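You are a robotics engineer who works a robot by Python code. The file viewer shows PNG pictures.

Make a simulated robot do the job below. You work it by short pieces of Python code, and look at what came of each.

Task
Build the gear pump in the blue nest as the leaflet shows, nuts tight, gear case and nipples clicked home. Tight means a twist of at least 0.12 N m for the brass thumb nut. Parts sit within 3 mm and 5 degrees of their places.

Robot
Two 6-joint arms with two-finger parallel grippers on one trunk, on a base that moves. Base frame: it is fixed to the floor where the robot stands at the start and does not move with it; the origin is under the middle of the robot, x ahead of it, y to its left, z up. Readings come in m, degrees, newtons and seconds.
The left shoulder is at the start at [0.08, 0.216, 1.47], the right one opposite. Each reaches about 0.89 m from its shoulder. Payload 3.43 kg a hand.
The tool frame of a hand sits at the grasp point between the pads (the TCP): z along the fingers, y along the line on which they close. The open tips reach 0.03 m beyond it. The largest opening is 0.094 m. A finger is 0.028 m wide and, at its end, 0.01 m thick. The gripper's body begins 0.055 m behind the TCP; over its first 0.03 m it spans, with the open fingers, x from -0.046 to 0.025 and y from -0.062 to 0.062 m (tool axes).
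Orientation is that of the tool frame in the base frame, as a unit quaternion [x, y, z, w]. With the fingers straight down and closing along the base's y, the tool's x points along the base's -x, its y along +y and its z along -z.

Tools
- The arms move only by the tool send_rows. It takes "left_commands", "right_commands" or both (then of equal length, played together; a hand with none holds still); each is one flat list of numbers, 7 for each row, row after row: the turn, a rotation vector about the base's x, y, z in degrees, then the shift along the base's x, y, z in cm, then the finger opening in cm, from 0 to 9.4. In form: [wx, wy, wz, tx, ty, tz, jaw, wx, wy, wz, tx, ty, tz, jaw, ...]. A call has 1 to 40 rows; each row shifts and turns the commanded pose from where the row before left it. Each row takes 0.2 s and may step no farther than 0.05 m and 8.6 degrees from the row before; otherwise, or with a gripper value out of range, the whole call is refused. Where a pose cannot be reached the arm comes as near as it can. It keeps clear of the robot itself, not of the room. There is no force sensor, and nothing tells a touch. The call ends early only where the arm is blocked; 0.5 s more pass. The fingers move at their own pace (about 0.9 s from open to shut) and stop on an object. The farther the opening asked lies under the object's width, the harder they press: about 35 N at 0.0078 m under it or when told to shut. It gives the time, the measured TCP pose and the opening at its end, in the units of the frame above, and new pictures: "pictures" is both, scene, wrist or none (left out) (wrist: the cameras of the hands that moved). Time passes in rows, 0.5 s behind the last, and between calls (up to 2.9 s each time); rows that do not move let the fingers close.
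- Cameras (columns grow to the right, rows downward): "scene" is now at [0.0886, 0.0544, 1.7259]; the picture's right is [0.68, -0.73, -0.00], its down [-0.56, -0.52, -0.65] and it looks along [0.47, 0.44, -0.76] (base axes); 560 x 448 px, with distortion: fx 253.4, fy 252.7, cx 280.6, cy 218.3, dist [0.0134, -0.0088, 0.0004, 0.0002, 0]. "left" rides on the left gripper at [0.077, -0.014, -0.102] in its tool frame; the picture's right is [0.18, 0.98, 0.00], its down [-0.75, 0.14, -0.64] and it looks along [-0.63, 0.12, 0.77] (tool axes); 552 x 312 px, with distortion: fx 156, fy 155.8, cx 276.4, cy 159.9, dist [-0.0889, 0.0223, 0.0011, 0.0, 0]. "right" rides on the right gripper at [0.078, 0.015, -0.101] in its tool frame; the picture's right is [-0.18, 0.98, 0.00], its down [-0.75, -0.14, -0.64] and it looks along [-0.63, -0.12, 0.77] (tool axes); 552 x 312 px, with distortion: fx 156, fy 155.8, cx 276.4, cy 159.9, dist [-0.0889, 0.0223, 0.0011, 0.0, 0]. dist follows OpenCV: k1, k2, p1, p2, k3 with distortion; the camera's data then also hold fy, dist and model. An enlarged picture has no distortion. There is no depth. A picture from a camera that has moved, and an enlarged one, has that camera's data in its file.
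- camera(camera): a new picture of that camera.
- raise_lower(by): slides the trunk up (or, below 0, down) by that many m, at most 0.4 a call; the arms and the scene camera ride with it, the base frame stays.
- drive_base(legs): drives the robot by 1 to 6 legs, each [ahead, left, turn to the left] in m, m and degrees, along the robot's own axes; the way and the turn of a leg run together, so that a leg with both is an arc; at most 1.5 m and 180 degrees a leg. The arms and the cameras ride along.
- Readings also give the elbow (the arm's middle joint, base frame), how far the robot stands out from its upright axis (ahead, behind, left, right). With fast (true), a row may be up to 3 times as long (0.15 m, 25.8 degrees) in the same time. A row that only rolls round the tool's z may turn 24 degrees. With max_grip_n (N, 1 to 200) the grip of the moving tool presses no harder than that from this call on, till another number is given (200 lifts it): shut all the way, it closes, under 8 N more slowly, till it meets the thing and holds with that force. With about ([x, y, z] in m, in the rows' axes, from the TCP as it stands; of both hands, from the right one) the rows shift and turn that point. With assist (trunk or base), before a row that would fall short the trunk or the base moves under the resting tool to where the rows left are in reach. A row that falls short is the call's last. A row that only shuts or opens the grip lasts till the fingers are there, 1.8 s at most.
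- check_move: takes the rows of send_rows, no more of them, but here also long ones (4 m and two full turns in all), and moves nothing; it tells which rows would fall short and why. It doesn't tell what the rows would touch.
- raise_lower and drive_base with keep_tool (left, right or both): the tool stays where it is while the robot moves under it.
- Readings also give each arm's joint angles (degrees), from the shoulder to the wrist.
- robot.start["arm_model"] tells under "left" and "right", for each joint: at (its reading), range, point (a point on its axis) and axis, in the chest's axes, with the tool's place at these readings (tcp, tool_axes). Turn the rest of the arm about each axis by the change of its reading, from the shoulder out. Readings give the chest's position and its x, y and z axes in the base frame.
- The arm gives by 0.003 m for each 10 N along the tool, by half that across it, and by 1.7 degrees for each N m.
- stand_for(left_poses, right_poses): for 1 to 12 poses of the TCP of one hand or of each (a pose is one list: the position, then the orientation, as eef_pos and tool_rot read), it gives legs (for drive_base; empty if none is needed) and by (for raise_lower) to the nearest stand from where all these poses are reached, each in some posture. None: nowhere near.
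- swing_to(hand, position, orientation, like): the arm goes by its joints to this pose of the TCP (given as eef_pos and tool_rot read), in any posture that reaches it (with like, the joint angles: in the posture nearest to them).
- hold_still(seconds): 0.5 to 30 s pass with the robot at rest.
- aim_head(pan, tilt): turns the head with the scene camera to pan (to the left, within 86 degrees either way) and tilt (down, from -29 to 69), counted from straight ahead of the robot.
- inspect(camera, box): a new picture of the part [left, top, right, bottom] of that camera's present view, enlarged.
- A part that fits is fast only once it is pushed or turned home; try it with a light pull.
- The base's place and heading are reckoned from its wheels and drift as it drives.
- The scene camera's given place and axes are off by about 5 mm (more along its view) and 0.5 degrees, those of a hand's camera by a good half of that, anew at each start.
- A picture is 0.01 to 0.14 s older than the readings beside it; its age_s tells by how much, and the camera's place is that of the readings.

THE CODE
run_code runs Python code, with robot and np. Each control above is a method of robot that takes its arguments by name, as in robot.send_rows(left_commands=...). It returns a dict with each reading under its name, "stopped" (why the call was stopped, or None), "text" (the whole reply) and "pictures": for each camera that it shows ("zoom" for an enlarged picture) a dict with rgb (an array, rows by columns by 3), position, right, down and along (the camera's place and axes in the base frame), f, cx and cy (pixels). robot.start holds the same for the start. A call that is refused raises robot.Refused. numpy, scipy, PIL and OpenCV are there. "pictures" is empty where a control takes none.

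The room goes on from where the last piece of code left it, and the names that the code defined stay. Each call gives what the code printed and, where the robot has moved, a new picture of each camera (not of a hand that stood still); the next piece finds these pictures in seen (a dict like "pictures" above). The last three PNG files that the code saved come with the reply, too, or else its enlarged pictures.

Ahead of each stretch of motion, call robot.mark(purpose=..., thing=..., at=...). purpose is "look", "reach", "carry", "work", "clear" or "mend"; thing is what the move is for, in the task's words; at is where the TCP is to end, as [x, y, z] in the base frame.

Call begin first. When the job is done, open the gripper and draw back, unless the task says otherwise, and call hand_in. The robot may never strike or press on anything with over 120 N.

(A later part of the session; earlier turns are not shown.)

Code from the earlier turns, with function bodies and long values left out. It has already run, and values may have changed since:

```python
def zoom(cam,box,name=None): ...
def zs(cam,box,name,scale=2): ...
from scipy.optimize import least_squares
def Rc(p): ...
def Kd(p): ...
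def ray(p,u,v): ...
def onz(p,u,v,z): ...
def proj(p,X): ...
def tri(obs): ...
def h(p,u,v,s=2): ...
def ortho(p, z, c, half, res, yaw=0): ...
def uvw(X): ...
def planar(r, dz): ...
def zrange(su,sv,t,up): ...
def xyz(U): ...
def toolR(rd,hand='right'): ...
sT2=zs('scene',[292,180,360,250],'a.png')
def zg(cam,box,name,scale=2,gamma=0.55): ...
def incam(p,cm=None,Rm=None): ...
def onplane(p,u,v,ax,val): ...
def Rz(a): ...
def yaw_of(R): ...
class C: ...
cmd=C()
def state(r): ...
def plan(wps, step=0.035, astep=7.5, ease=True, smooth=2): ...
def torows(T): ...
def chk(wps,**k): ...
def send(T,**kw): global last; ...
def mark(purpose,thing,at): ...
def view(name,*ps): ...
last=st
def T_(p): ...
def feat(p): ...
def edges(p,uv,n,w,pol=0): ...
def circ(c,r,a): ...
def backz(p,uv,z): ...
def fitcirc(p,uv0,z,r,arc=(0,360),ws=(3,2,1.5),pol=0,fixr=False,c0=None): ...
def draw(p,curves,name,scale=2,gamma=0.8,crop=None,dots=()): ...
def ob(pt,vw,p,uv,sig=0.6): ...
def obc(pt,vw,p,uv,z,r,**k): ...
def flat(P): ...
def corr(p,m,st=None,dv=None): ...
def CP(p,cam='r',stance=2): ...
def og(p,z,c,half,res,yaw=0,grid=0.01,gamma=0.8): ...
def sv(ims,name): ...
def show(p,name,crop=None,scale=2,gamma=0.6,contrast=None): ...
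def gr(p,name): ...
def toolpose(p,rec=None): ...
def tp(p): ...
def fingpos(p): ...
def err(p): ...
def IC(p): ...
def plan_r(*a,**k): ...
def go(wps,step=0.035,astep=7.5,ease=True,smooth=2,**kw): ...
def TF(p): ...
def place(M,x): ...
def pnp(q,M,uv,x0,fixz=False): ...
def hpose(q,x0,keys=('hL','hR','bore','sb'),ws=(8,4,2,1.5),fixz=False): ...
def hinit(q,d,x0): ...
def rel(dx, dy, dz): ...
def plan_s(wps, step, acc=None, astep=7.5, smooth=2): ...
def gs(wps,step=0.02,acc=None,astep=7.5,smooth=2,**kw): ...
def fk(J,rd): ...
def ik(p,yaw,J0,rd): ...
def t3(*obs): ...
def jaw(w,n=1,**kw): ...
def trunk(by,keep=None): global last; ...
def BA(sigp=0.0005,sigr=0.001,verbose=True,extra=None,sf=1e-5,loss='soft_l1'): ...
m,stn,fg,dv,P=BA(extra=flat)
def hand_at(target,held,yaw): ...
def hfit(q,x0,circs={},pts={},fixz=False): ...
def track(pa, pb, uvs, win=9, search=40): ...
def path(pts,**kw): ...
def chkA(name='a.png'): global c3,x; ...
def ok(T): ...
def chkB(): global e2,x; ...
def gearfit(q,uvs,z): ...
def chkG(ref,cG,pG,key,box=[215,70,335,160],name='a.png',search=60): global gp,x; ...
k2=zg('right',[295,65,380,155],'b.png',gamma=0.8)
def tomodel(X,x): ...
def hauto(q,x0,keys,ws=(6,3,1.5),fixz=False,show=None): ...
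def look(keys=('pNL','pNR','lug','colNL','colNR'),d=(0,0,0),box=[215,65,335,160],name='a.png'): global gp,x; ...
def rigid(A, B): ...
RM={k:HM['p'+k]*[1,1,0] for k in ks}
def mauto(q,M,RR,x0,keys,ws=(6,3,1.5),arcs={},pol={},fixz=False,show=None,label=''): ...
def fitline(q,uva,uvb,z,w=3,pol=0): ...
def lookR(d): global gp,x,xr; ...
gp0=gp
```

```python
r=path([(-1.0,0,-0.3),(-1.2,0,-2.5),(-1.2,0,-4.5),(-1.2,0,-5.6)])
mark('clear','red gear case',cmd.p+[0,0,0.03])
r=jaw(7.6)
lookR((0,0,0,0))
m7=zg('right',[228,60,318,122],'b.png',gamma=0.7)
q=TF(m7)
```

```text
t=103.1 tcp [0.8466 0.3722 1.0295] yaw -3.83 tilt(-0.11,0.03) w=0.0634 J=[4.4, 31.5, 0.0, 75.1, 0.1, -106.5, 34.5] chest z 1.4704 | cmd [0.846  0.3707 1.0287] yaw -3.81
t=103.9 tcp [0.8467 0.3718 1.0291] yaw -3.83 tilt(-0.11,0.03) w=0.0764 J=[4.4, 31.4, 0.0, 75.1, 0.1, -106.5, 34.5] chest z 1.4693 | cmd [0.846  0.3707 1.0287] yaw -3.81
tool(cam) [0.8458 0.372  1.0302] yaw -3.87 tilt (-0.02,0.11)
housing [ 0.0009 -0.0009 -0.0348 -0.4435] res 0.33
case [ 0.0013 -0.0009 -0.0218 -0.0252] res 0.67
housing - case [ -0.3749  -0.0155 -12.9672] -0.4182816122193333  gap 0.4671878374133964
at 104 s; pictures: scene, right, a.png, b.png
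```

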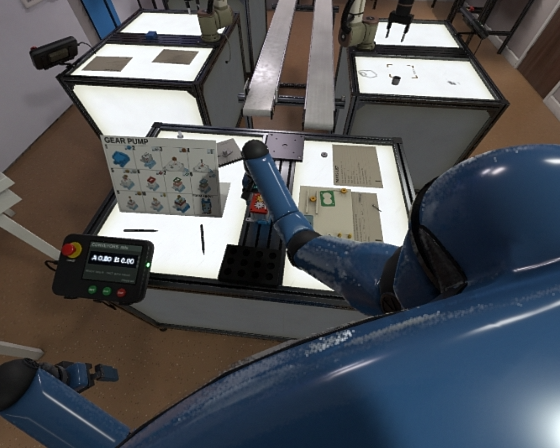

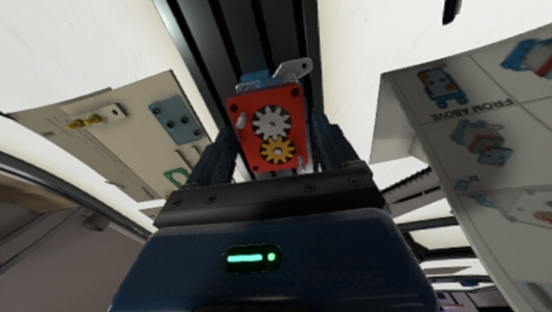

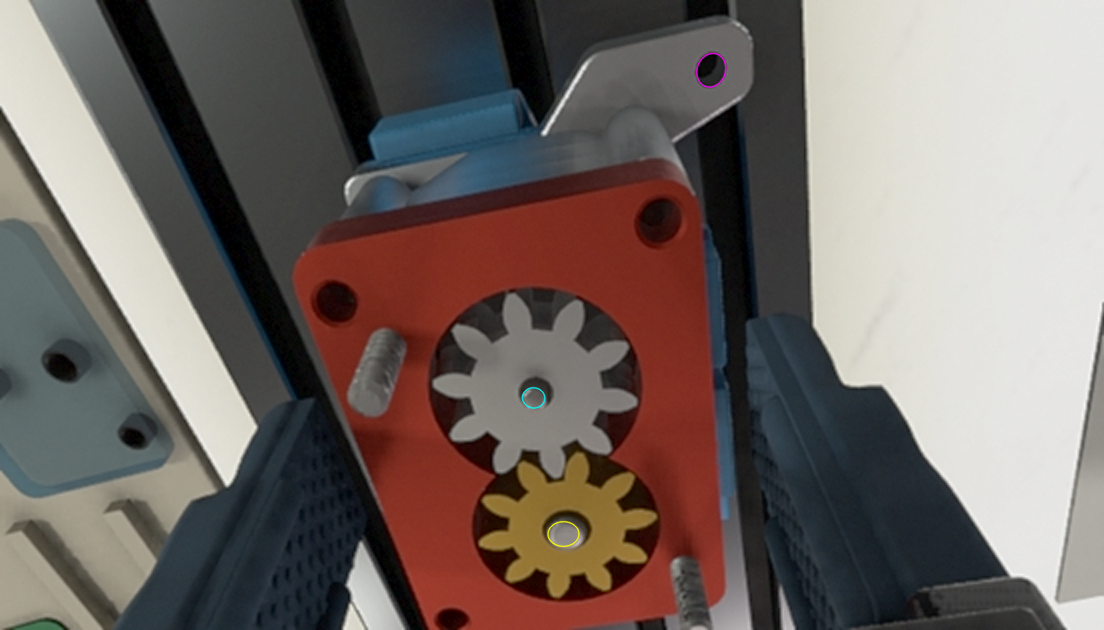

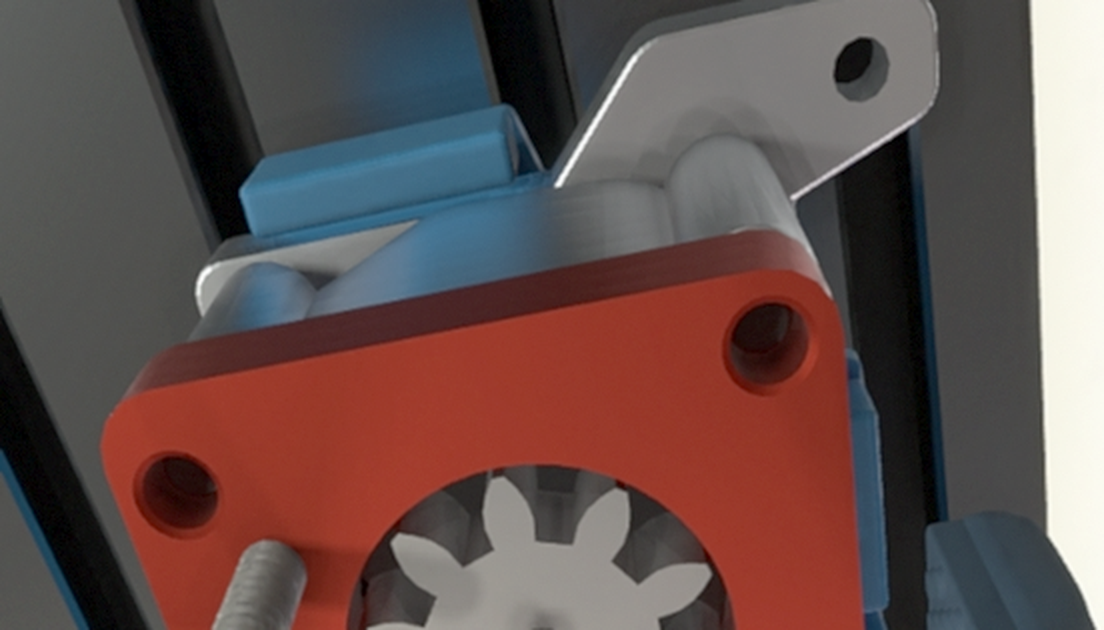

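```python
CPose=np.array([0.8463,0.3707,1.0075,-3.95])
q=CP(k2); zk=0.8922
fa=fitcirc(q,(387,236),zk,0.004); fb=fitcirc(q,(661,490),zk,0.004); print(fa['c'],fa['r'],fb['c'],fb['r'])
t,th,res,sc=rigid([RM['sN'],RM['sF']],[fa['c'],fb['c']]); print(t,th,sc)
t2,th2,res,sc=rigid([RM['sN'],RM['sF']],[P['gNR'],P['gFL']]); print(t2,th2,sc)
GP=np.r_[(t+t2)/2,zk,(th+th2)/2]
sv([og(q,zk,t,[0.055,0.05],0.00017,th,grid=0.005),og(CP(sT2,'s'),zk,t2,[0.055,0.05],0.00017,th2,grid=0.005)],'a.png')
```

```text
[0.9527 0.0891 0.8922] 0.0031525746267835 [1.0059 0.1364 0.8922] 0.003576297172326588
[0.9773 0.1106] 3.61528492005089 1.0007616004723903
[0.9784 0.1103] 4.348584782326011 0.998424318165167
at 104 s; pictures: a.png
```

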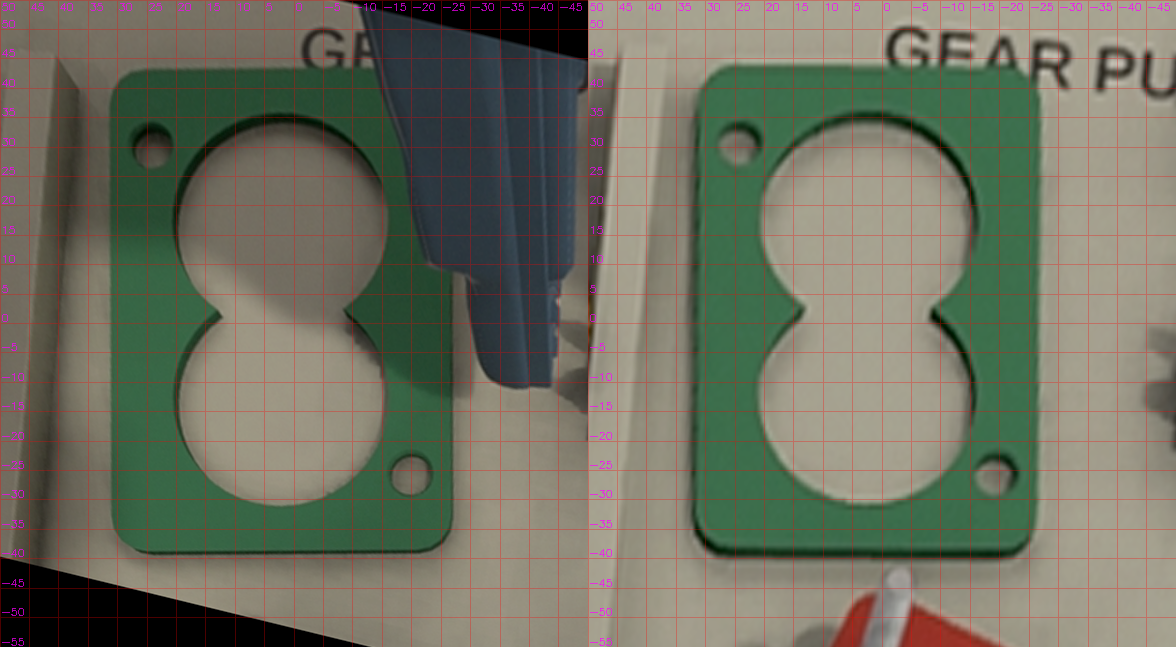

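```python
GP=np.array([0.9778,0.1105,0.8922,3.65])
t=place([0.0021,0.0021,0],GP)[0]
mark('reach','green gasket',(t[0],t[1],0.92))
wps=[(None,None,1.064,None,7.6),(0.90,0.28,1.056,25,8.5),(t[0],t[1],0.995,93.6,9.4)]
T=plan_s(wps,0.035,0.45,astep=8.4,smooth=1.0)
if ok(T):
    r=send(T); r=trunk(-0.055)
    n1=zg('right',[205,80,345,165],'a.png',gamma=0.8); print(tp(n1))
```

```text
t=107.1 tcp [0.979  0.114  0.9945] yaw 93.81 tilt(-0.12,-0.22) w=0.0923 J=[33.5, 43.7, 0.0, 47.0, -0.1, -90.9, -92.3] chest z 1.4693 | cmd [0.9798 0.1127 0.995 ] yaw 93.60
t=108.4 tcp [0.9793 0.1146 0.9405] yaw 93.61 tilt(-0.03,-0.16) w=0.0923 J=[33.4, 43.5, 0.0, 47.2, -0.2, -90.9, -92.1] chest z 1.4154 | cmd [0.9798 0.1127 0.9411] yaw 93.60
tool(cam) [0.9779 0.1138 0.9409] yaw 93.72 tilt (-0.10,-0.16)
at 108 s; pictures: scene, right, left, a.png
```

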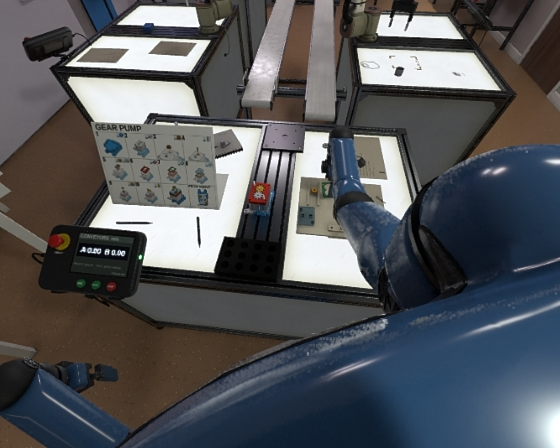

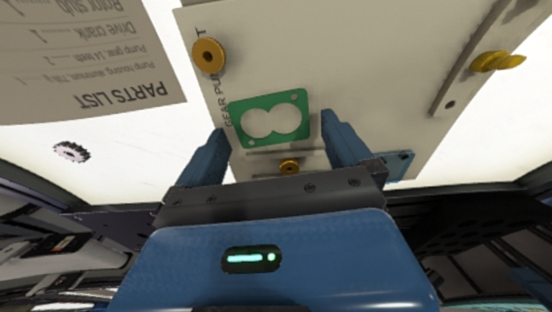

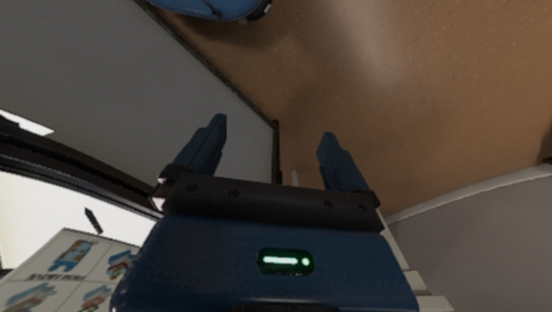

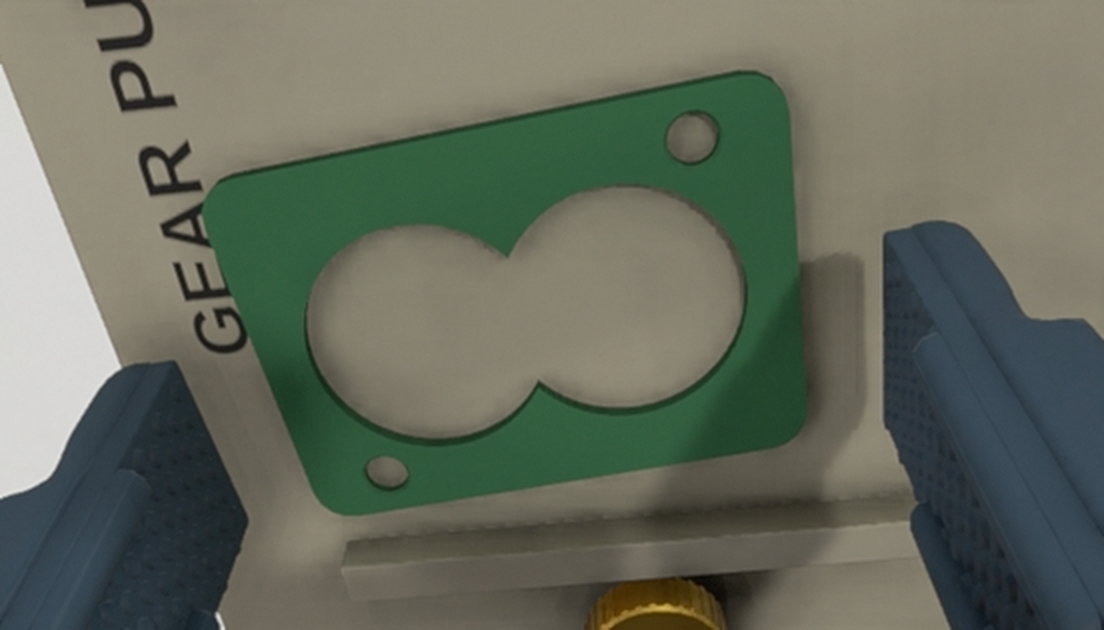

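```python
n2p=zg('right',[180,28,240,85],'b.png',gamma=0.8)
def mfit(q,curves,x0,ws=(6,3,1.5,1.5),fixz=False,show=None,label='',tilt=False):
    # curves: list of (Nx3 model points along an edge, polarity along the left normal in the picture or 0)
    x=np.array(x0,float)
    if tilt and len(x)==4: x=np.r_[x,0,0]
    for w in ws:
        Es=[];Ns=[];Ms=[];Ws=[]
        for M,pol in curves:
            uv=proj(q,place(M,x)); t_=np.gradient(uv,axis=0); n=np.c_[t_[:,1],-t_[:,0]]; n/=np.linalg.norm(n,axis=1)[:,None]
            E,s=edges(q,uv,n,w,pol); Es.append(E);Ns.append(n);Ms.append(M);Ws.append(np.sqrt(np.clip(s/max(np.percentile(s,70),1e-6),0,1)))
        E,N,M,W=np.vstack(Es),np.vstack(Ns),np.vstack(Ms),np.concatenate(Ws)
        z0=x[2]
        f=lambda y:np.r_[W*((proj(q,place(M,y))-E)*N).sum(1),(y[2]-z0)*(1e6 if fixz else 0)]
        so=least_squares(f,x,x_scale=[1e-3]*3+[1]*(len(x)-3),loss='cauchy',f_scale=0.4 if w<3 else 1.5); x=so.x
    if show: draw(q,[place(M,x) for M,_ in curves],show,gamma=.7)
    print(label,x,'res %.2f'%np.median(np.abs(so.fun))); return x
def seg(a,b,z=0,st=0.0012):
    n=max(3,int(np.linalg.norm(np.subtract(a,b))/st)); return np.c_[np.linspace(a,b,n),np.full(n,z)]
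def arc(c,r,a0,a1,z=0): 
    return circ([c[0],c[1],z],r,np.radians(np.linspace(a0,a1,max(8,int(abs(a1-a0)*np.pi/180*r/0.0008)))))
G0=np.array([0.0021,0.0021])
q=TF(n1); zk=0.8922-0.9408
print(fitline(q,(360,514),(775,447),zk)); print(fitline(q,(240,178),(730,74),zk-0.002)); print(fitline(q,(212,240),(312,485),zk)); print(fitline(q,(790,120),(806,410),zk))
for uv,r0 in [((692,138),0.0037),((387,472),0.0037),((628,296),0.018),((428,330),0.018)]:
    f=fitcirc(q,uv,zk,r0,arc=(100,260) if r0<0.01 else ((70,215) if uv[0]>500 else (145,290)),ws=(5,3,1.5)); print(f['c'],f['r'],f['res'])
```

```text
(array([[ 0.0285, -0.037 , -0.0486],
       [ 0.0281,  0.0337, -0.0486]]), np.float64(90.27166060190774), 0.05292188112550855)
(array([[-0.03  , -0.0364, -0.0506],
       [-0.0302,  0.0318, -0.0506]]), np.float64(90.23062622277577), 0.05649048332210245)
(array([[-0.022 , -0.0435, -0.0486],
       [ 0.021 , -0.0433, -0.0486]]), np.float64(0.3238807431145469), 0.1648992382706753)
(array([[-0.0233,  0.0389, -0.0486],
       [ 0.022 ,  0.0391, -0.0486]]), np.float64(0.2368948958765117), 0.06305139936497896)
[-0.0236  0.0253 -0.0486] 0.0028251088707837964 0.08933002040059565
[ 0.0209 -0.03   -0.0486] 0.0032276939929135238 0.09482057367579803
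[-0.0004  0.0119 -0.0486] 0.0186249943527877 0.20788477219736196
[-0.0017 -0.0174 -0.0486] 0.01760404556706549 0.13922205844232377
at 108 s; pictures: b.png
```

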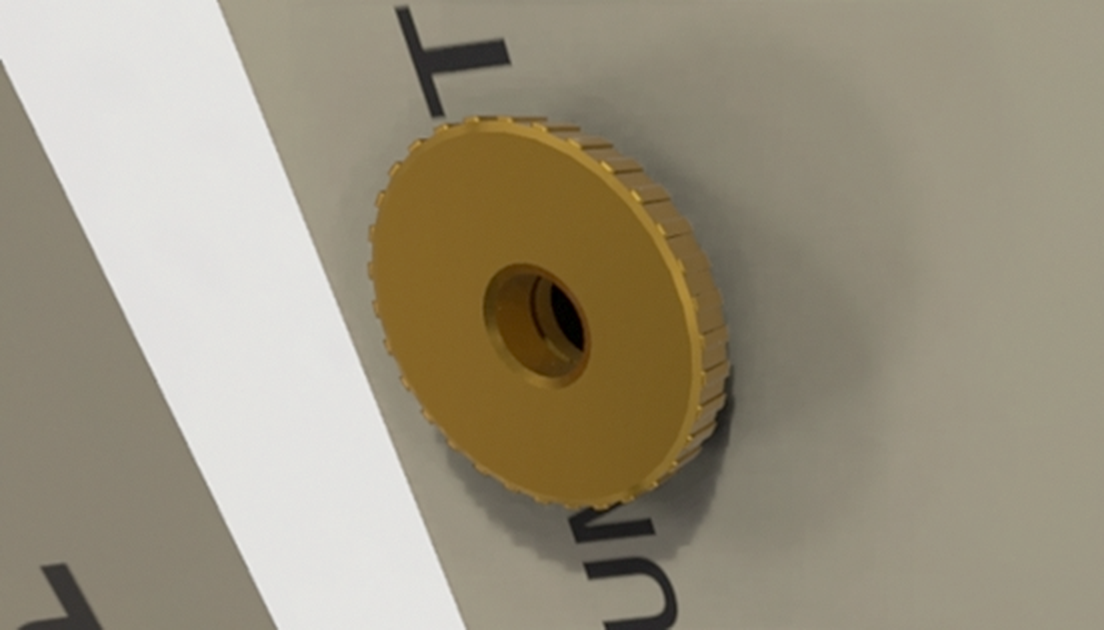

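```python
t=rel(-0.0002,-0.0013,0); t[2]=0.9193
r=gs([(t[0],t[1],t[2]+0.008,93.9,9.0),(t[0],t[1],t[2],93.9,9.0)],step=0.007,acc=0.5,smooth=0)
n3=zg('right',[205,90,345,175],'a.png',gamma=0.8); print(tp(n3))
GC=[(seg(G0+[0.036,0.0291],G0+[-0.036,0.0291]),0),(seg(G0+[0.036,-0.0291],G0+[-0.036,-0.0291],-0.002),0),
    (arc(G0+[0.015,0],0.0183,-130,-10),0),(arc(G0+[-0.015,0],0.0183,190,310),0),(seg(G0+[0.0411,-0.023],G0+[0.0411,0.023]),0),(seg(G0+[-0.0411,-0.023],G0+[-0.0411,0.023]),0)]
xg1=mfit(TF(n1),GC,[-0.003,0,-0.0486,-89.7],label='gasket before')
xg=mfit(TF(n3),GC,[-0.002,0.002,-0.0275,-90],ws=(8,4,2,1.5),show='b.png',label='gasket now'); print(place(np.r_[G0,0],xg))
```

```text
t=109.6 tcp [0.9815 0.1136 0.9198] yaw 93.61 tilt(0.00,0.00) w=0.0923 J=[33.5, 45.1, 0.0, 40.5, -0.1, -85.6, -92.2] chest z 1.4154 | cmd [0.9811 0.1126 0.9193] yaw 93.90
tool(cam) [0.9799 0.1127 0.92  ] yaw 93.72 tilt (0.05,-0.11)
gasket before [ -0.0032  -0.      -0.0482 -89.7504] res 0.12
gasket now [ -0.0023   0.002   -0.0281 -89.7889] res 0.12
[[-0.0002 -0.0001 -0.0281]]
at 110 s; pictures: scene, right, a.png, b.png
```

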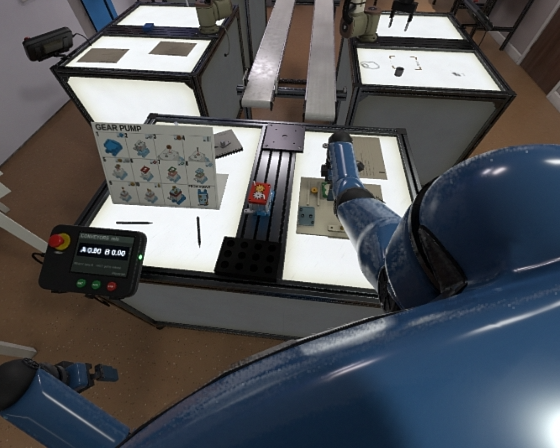

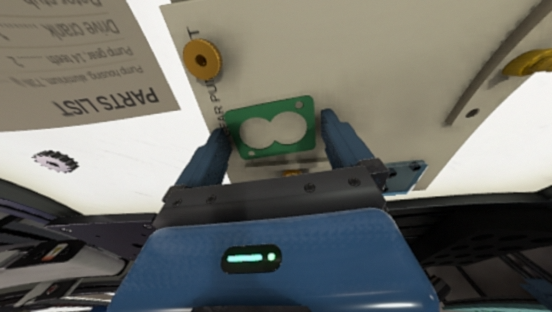

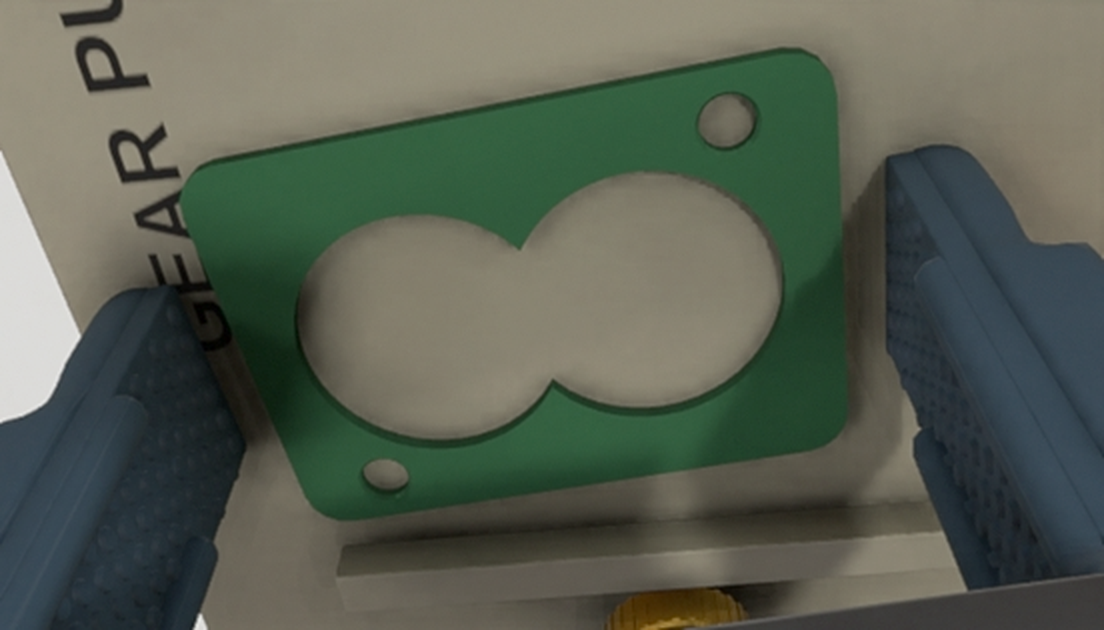

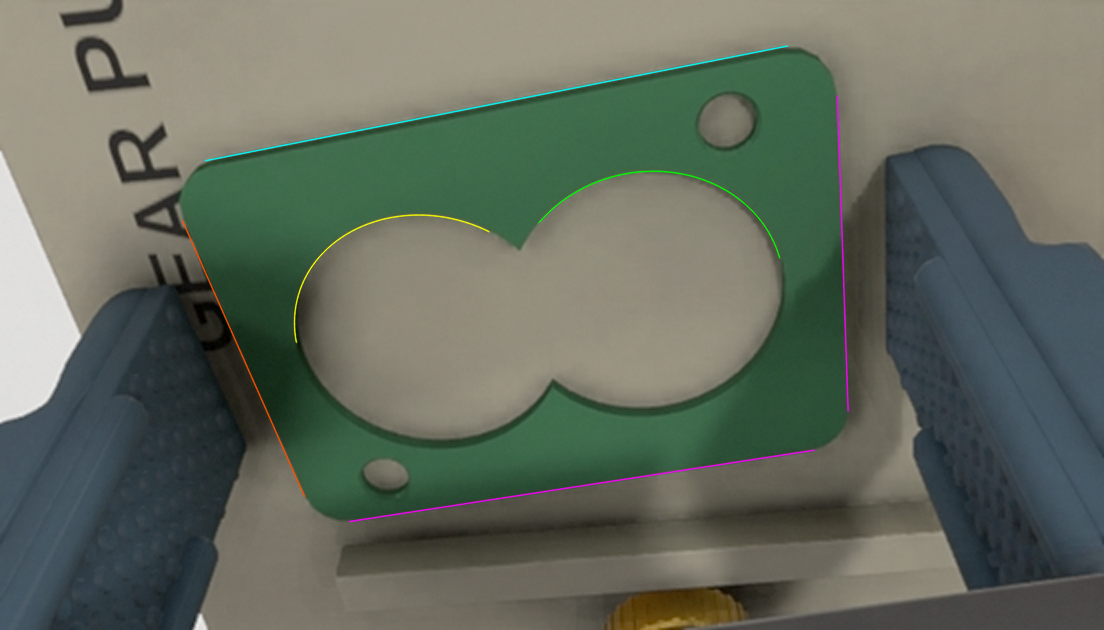

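```python
import inspect as _i
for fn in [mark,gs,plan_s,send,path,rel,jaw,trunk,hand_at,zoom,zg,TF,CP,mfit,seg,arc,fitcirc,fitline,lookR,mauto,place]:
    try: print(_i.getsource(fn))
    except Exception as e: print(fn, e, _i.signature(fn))
print(cmd.p,cmd.yaw,cmd.jaw)
print(last['text'][:1500])
q=zg('right',[215,70,335,170],'g0.png')
```

```text
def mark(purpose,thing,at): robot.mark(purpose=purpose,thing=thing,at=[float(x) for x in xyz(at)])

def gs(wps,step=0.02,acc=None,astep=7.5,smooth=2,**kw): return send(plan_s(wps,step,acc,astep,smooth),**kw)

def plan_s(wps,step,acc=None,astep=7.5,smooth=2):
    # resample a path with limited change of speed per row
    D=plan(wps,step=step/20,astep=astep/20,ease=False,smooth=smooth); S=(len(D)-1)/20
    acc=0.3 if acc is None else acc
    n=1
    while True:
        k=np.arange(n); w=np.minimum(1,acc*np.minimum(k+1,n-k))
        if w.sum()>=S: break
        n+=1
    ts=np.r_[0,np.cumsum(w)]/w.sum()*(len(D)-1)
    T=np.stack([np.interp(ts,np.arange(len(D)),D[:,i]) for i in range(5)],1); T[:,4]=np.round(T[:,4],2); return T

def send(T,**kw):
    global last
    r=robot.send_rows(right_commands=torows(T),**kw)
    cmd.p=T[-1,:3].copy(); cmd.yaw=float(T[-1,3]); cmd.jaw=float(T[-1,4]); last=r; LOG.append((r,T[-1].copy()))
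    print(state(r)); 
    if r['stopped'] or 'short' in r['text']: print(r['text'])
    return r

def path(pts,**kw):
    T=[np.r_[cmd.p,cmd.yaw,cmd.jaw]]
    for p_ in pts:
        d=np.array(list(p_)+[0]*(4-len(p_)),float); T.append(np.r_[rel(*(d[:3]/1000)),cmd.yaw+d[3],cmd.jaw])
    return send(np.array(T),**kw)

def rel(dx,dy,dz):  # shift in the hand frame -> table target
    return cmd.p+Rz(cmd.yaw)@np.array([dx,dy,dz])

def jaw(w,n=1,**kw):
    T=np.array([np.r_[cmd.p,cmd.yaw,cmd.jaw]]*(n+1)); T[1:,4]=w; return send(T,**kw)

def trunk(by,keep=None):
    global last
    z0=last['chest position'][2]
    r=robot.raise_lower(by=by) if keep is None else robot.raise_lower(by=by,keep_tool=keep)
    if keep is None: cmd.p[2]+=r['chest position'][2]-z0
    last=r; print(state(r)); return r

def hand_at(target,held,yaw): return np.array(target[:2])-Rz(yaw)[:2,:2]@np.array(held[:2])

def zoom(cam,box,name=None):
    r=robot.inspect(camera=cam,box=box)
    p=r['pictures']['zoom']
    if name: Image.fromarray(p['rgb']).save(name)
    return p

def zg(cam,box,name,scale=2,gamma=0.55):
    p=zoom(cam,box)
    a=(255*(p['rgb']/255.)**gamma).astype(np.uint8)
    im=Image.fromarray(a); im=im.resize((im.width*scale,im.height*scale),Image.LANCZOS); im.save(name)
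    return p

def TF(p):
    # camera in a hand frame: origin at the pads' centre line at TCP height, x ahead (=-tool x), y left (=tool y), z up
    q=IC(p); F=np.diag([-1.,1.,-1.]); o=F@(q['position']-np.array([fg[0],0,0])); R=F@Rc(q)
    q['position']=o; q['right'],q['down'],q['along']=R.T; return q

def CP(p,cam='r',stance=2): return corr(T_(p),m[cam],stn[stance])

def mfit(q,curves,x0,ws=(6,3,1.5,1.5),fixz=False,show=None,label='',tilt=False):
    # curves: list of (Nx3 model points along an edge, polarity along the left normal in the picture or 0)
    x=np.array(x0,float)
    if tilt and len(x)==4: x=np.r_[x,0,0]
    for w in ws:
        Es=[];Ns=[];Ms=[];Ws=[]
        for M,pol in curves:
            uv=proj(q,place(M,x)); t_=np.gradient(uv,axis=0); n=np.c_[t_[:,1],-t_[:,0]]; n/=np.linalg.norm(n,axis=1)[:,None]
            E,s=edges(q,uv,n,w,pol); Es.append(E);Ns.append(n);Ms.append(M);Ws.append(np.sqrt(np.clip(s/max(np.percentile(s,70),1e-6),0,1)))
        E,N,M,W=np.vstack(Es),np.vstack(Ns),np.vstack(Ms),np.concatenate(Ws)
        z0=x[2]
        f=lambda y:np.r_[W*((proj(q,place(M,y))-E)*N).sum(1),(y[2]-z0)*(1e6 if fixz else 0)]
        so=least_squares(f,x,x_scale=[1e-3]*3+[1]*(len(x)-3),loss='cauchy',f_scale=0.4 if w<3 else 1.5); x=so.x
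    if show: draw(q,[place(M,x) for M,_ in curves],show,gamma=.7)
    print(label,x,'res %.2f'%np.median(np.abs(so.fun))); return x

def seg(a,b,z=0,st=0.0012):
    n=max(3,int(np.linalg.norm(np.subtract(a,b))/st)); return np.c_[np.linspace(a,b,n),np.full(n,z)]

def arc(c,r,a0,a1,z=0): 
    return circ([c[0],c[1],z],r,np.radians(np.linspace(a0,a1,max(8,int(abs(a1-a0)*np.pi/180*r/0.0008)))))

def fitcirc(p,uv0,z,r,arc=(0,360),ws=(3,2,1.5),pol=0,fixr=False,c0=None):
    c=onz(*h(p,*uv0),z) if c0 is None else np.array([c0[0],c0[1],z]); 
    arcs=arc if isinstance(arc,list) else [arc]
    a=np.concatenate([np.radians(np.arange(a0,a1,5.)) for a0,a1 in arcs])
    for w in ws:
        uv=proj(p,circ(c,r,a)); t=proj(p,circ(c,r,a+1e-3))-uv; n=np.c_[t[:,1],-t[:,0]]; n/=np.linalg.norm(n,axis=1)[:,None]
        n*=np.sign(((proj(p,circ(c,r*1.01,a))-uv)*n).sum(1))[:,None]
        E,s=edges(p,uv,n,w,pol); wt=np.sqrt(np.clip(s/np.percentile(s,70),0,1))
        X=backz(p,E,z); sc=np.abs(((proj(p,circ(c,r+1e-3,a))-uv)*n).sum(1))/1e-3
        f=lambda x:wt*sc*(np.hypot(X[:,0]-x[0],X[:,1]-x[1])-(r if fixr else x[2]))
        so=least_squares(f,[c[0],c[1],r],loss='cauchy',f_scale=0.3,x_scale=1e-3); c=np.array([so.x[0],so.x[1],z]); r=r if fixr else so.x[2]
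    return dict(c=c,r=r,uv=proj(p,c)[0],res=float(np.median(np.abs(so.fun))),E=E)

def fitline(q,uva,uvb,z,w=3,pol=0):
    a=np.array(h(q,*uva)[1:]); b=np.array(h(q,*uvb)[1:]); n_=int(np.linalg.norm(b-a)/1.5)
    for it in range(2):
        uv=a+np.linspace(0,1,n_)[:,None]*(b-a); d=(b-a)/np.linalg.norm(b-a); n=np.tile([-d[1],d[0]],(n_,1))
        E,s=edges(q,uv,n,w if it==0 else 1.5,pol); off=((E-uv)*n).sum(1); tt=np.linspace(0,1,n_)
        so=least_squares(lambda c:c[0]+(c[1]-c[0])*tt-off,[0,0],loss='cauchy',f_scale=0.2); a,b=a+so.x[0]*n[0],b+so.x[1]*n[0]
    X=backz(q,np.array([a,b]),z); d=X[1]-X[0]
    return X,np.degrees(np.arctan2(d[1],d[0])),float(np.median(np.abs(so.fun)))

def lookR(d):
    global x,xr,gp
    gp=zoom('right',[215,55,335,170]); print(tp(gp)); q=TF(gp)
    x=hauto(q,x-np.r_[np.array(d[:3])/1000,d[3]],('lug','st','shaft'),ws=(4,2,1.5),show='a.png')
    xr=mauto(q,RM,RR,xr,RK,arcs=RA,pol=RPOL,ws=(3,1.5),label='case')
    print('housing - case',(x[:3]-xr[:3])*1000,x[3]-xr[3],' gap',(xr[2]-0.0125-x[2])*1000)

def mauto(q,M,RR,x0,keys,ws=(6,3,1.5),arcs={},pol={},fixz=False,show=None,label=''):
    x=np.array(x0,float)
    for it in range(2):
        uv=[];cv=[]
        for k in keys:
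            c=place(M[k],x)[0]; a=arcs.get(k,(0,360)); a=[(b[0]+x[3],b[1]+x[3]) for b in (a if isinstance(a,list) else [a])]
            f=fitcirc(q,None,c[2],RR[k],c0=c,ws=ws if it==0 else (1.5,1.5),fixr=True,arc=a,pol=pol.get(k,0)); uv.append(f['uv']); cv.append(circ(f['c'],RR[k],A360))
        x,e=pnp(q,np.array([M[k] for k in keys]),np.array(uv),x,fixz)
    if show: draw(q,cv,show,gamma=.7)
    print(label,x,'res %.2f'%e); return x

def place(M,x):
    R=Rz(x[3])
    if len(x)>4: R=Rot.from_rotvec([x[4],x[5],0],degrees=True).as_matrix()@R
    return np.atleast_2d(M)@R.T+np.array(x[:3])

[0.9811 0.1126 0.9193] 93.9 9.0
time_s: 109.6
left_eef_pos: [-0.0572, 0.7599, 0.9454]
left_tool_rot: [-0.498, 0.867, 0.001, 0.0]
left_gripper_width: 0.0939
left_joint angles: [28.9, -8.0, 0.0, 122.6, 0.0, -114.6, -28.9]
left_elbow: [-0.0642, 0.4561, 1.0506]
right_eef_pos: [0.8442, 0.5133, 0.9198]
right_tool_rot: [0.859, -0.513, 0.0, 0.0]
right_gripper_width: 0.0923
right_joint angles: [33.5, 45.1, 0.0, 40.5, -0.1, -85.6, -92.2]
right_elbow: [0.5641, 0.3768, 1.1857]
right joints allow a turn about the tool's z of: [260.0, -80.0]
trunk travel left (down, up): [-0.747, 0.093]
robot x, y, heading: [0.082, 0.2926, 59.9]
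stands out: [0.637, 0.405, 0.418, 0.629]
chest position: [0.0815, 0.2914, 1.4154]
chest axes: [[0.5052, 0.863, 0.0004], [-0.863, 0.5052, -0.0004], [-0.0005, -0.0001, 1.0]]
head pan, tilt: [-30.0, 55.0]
at 110 s; pictures: g0.png
```

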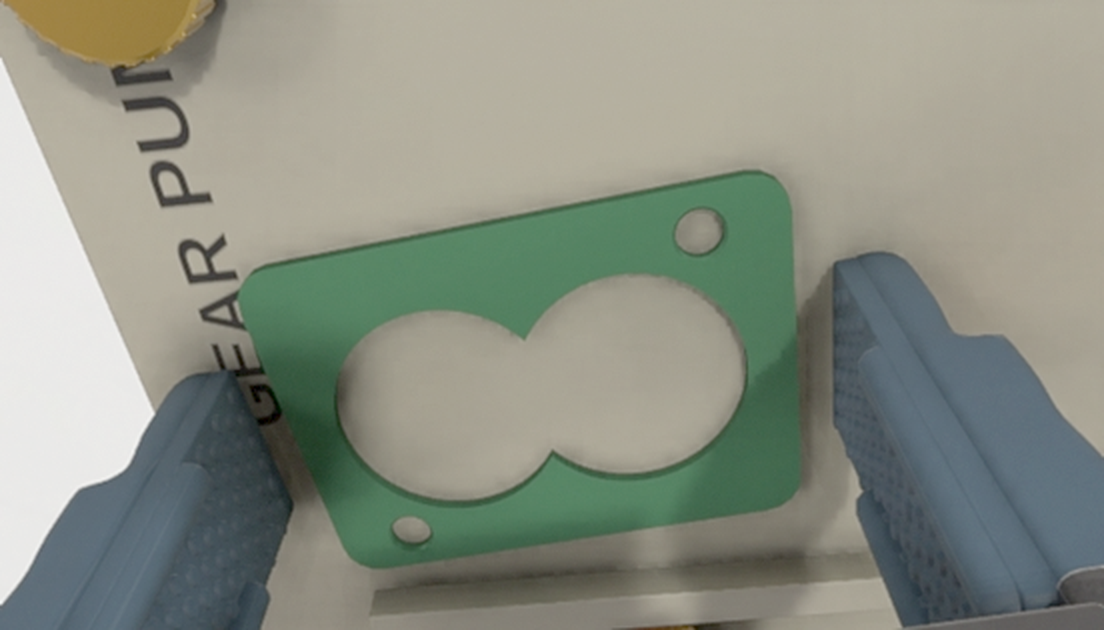

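```python
r=jaw(0,n=1,max_grip_n=15)
q=zg('right',[215,70,335,170],'g0.png')
print(tp(q))
xg2=mfit(TF(q),GC,xg,ws=(3,1.5,1.5),show='a.png',label='gasket')
print(xg)
```

```text
t=110.9 tcp [0.9815 0.1138 0.9198] yaw 93.61 tilt(0.00,0.00) w=0.0818 J=[33.5, 45.1, 0.0, 40.5, -0.1, -85.6, -92.2] chest z 1.4154 | cmd [0.9811 0.1126 0.9193] yaw 93.90
tool(cam) [0.9799 0.1129 0.92  ] yaw 93.72 tilt (0.06,-0.11)
gasket [ -0.0023   0.002   -0.028  -89.8461] res 0.15
[ -0.0023   0.002   -0.0281 -89.7889]
at 111 s; pictures: scene, right, g0.png, a.png
```

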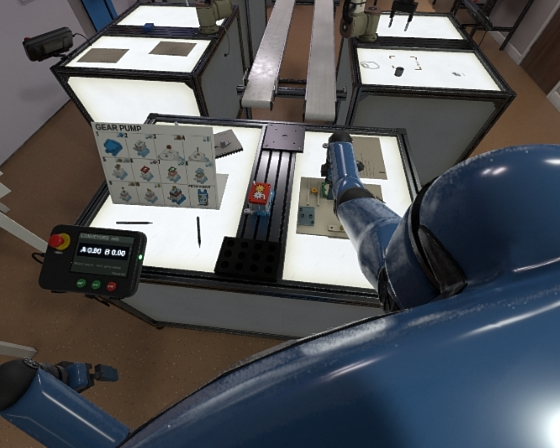

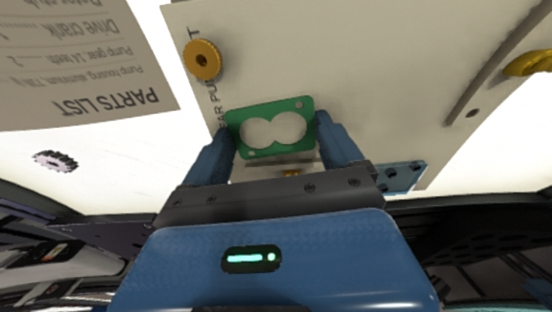

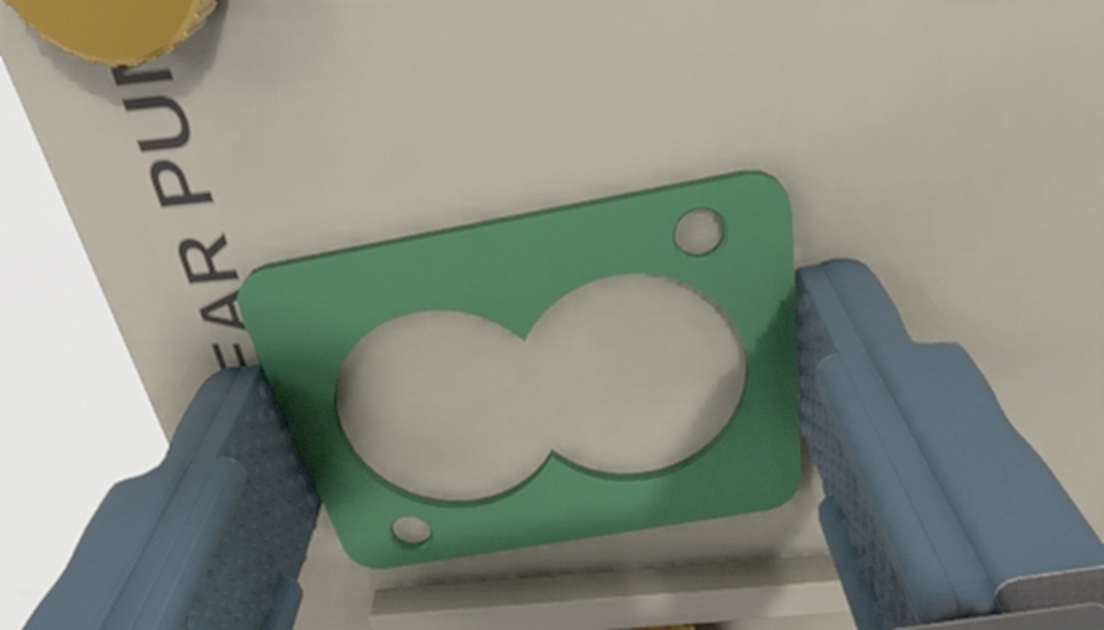

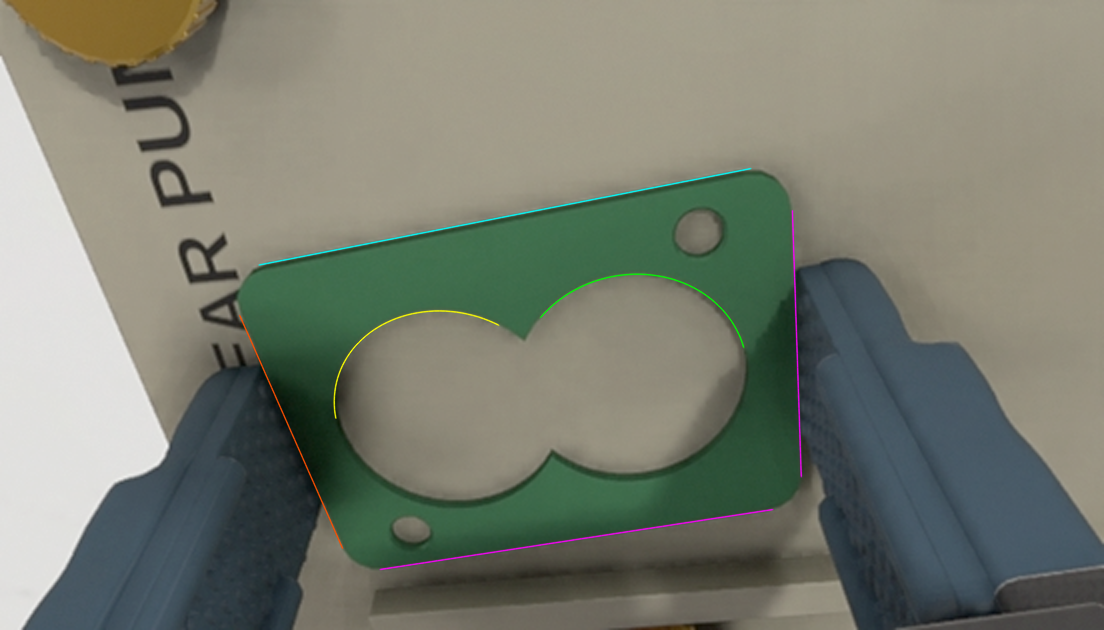

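```python
qn2=zg('right',[170,25,240,95],'n2.png')
mark('carry','green gasket',[0.8485,0.3726,1.0375])
trunk(0.055)
q=zg('right',[215,70,335,170],'g0.png')
print(tp(q))
xg2=mfit(TF(q),GC,xg2,ws=(3,1.5,1.5),show='a.png',label='gasket',tilt=True)
```

```text
t=112.2 tcp [0.9811 0.1144 0.9713] yaw 93.61 tilt(-0.09,-0.06) w=0.0817 J=[33.5, 44.7, 0.0, 41.4, -0.1, -86.1, -92.2] chest z 1.4674 | cmd [0.9811 0.1126 0.9713] yaw 93.90
tool(cam) [0.9797 0.1133 0.9712] yaw 93.64 tilt (-0.08,-0.04)
gasket [ -0.0021   0.002   -0.0285 -89.935   -0.1788  -0.4277] res 0.14
at 112 s; pictures: scene, right, left, n2.png, g0.png, a.png
```

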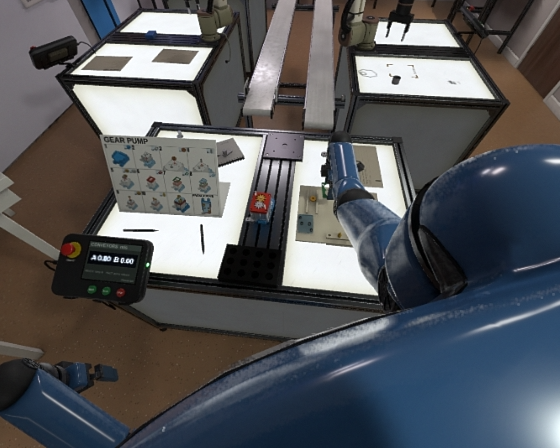

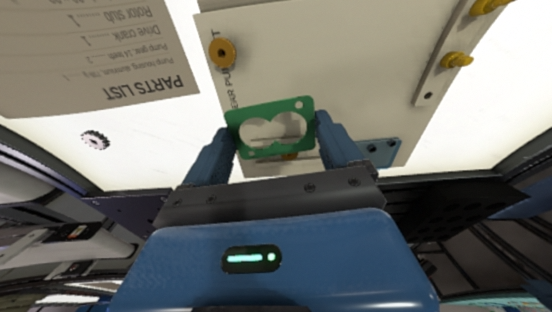

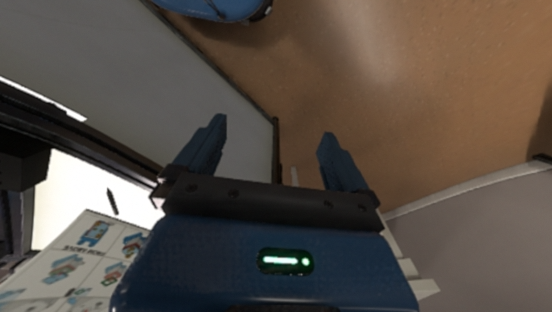

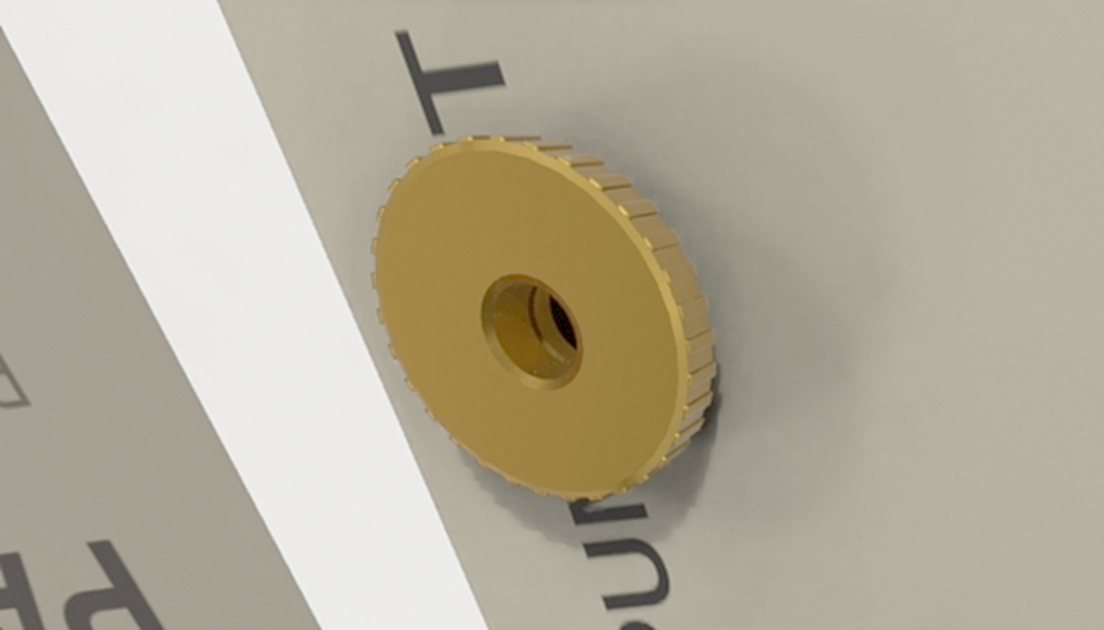

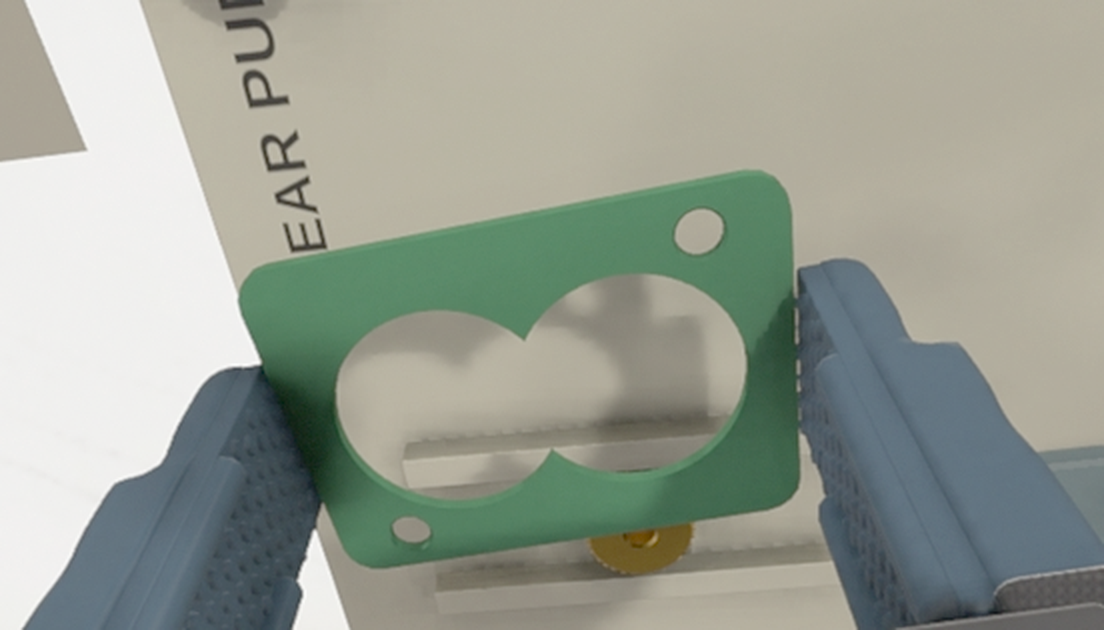

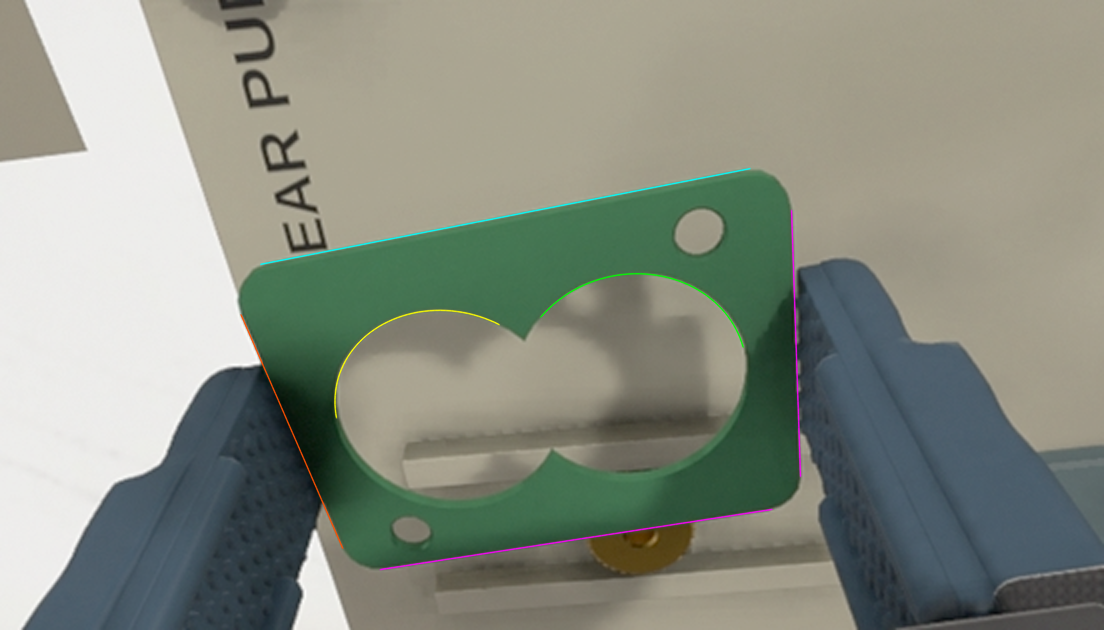

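```python
qq=TF(q); z=-0.0283
print(G0, RM['sN'],RM['sF'])
for k in('sN','sF'):
    c=place(np.r_[RM[k][:2],0],xg2)[0]
    # far-side arcs show the top edge against the wall; near-side arcs show top edge against background
    f=fitcirc(qq,None,c[2],0.0035,c0=c,ws=(3,2,1.5),arc=(100,260))
    print(k,c*1000,f['c']*1000,f['r']*1000,f['res'])
    f=fitcirc(qq,None,c[2],0.0035,c0=c,ws=(3,2,1.5))
    print(k,c*1000,f['c']*1000,f['r']*1000,f['res'])
# target hand pose
yawH=CPose[3]-xg2[3]
tgt=hand_at(CPose,xg2,yawH); print(tgt,yawH)
T=plan_s([(cmd.p[0]-0.01,cmd.p[1]+0.02,1.03,None,None),(0.90,0.25,1.072,None,None),(tgt[0],tgt[1],1.072,yawH,None),(tgt[0],tgt[1],1.066,yawH,None)],0.025,0.25)
print(len(T)); print(ok(T)); print(np.round(T,4))
```

```text
[0.0021 0.0021] [-0.0259 -0.0198  0.0194] [0.0301 0.024  0.0194]
sN [-21.9384  27.8954 -28.7034] [-22.1384  27.9636 -28.7034] 3.5026259568482003 0.04837370897822972
sN [-21.9384  27.8954 -28.7034] [-22.437   27.912  -28.7034] 3.286336969342364 0.2206759599012193
sF [ 21.9232 -28.0541 -28.2014] [ 21.7117 -27.8623 -28.2014] 3.333914377846324 0.12015149536631792
sF [ 21.9232 -28.0541 -28.2014] [ 21.282  -27.7422 -28.2014] 3.050259007077746 0.25851068684872236
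[0.8485 0.3727] 85.98498571444652
18
True
[[ 0.9811  0.1126  0.9713 93.9     0.    ]
 [ 0.9801  0.1145  0.977  93.9     0.    ]
 [ 0.9782  0.1184  0.9883 93.9     0.    ]
 [ 0.9752  0.1243  1.0053 93.9     0.    ]
 [ 0.9688  0.136   1.0253 93.9     0.    ]
 [ 0.9582  0.1539  1.0375 93.9     0.    ]
 [ 0.9462  0.1738  1.0447 93.9     0.    ]
 [ 0.9341  0.1936  1.0518 93.9     0.    ]
 [ 0.9221  0.2135  1.0589 93.9     0.    ]
 [ 0.9102  0.2335  1.0658 93.8478  0.    ]
 [ 0.899   0.2545  1.0703 93.3117  0.    ]
 [ 0.8889  0.2765  1.072  92.1853  0.    ]
 [ 0.8795  0.2989  1.072  90.7451  0.    ]
 [ 0.8701  0.3213  1.072  89.3005  0.    ]
 [ 0.8606  0.3437  1.072  87.8559  0.    ]
 [ 0.8536  0.3605  1.072  86.7724  0.    ]
 [ 0.8489  0.3716  1.0716 86.055   0.    ]
 [ 0.8485  0.3727  1.066  85.985   0.    ]]
at 112 s; pictures: scene
```

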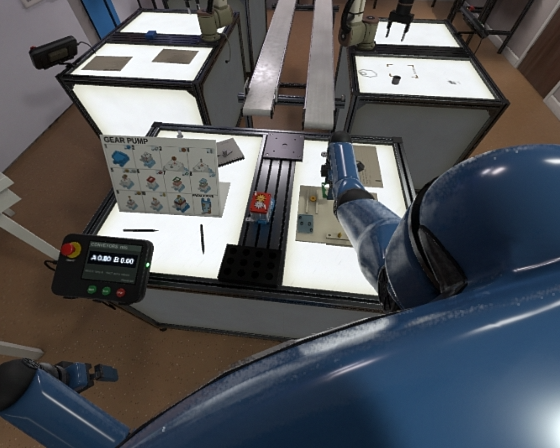

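```python
send(T)
q=zg('right',[215,70,335,170],'g0.png')
print(tp(q))
xg2=mfit(TF(q),GC,xg2,ws=(3,1.5,1.5),label='gasket',tilt=True)
```

```text
t=115.9 tcp [0.8492 0.3754 1.0674] yaw 85.92 tilt(-0.20,-0.12) w=0.0817 J=[4.2, 33.7, 0.0, 78.6, 0.0, -112.5, -55.1] chest z 1.4674 | cmd [0.8485 0.3727 1.066 ] yaw 85.98
tool(cam) [0.8479 0.3744 1.0668] yaw 85.78 tilt (-0.03,0.09)
gasket [ -0.0023   0.0019  -0.0282 -89.8943   0.0578  -0.1698] res 0.23
at 116 s; pictures: scene, right, g0.png
```

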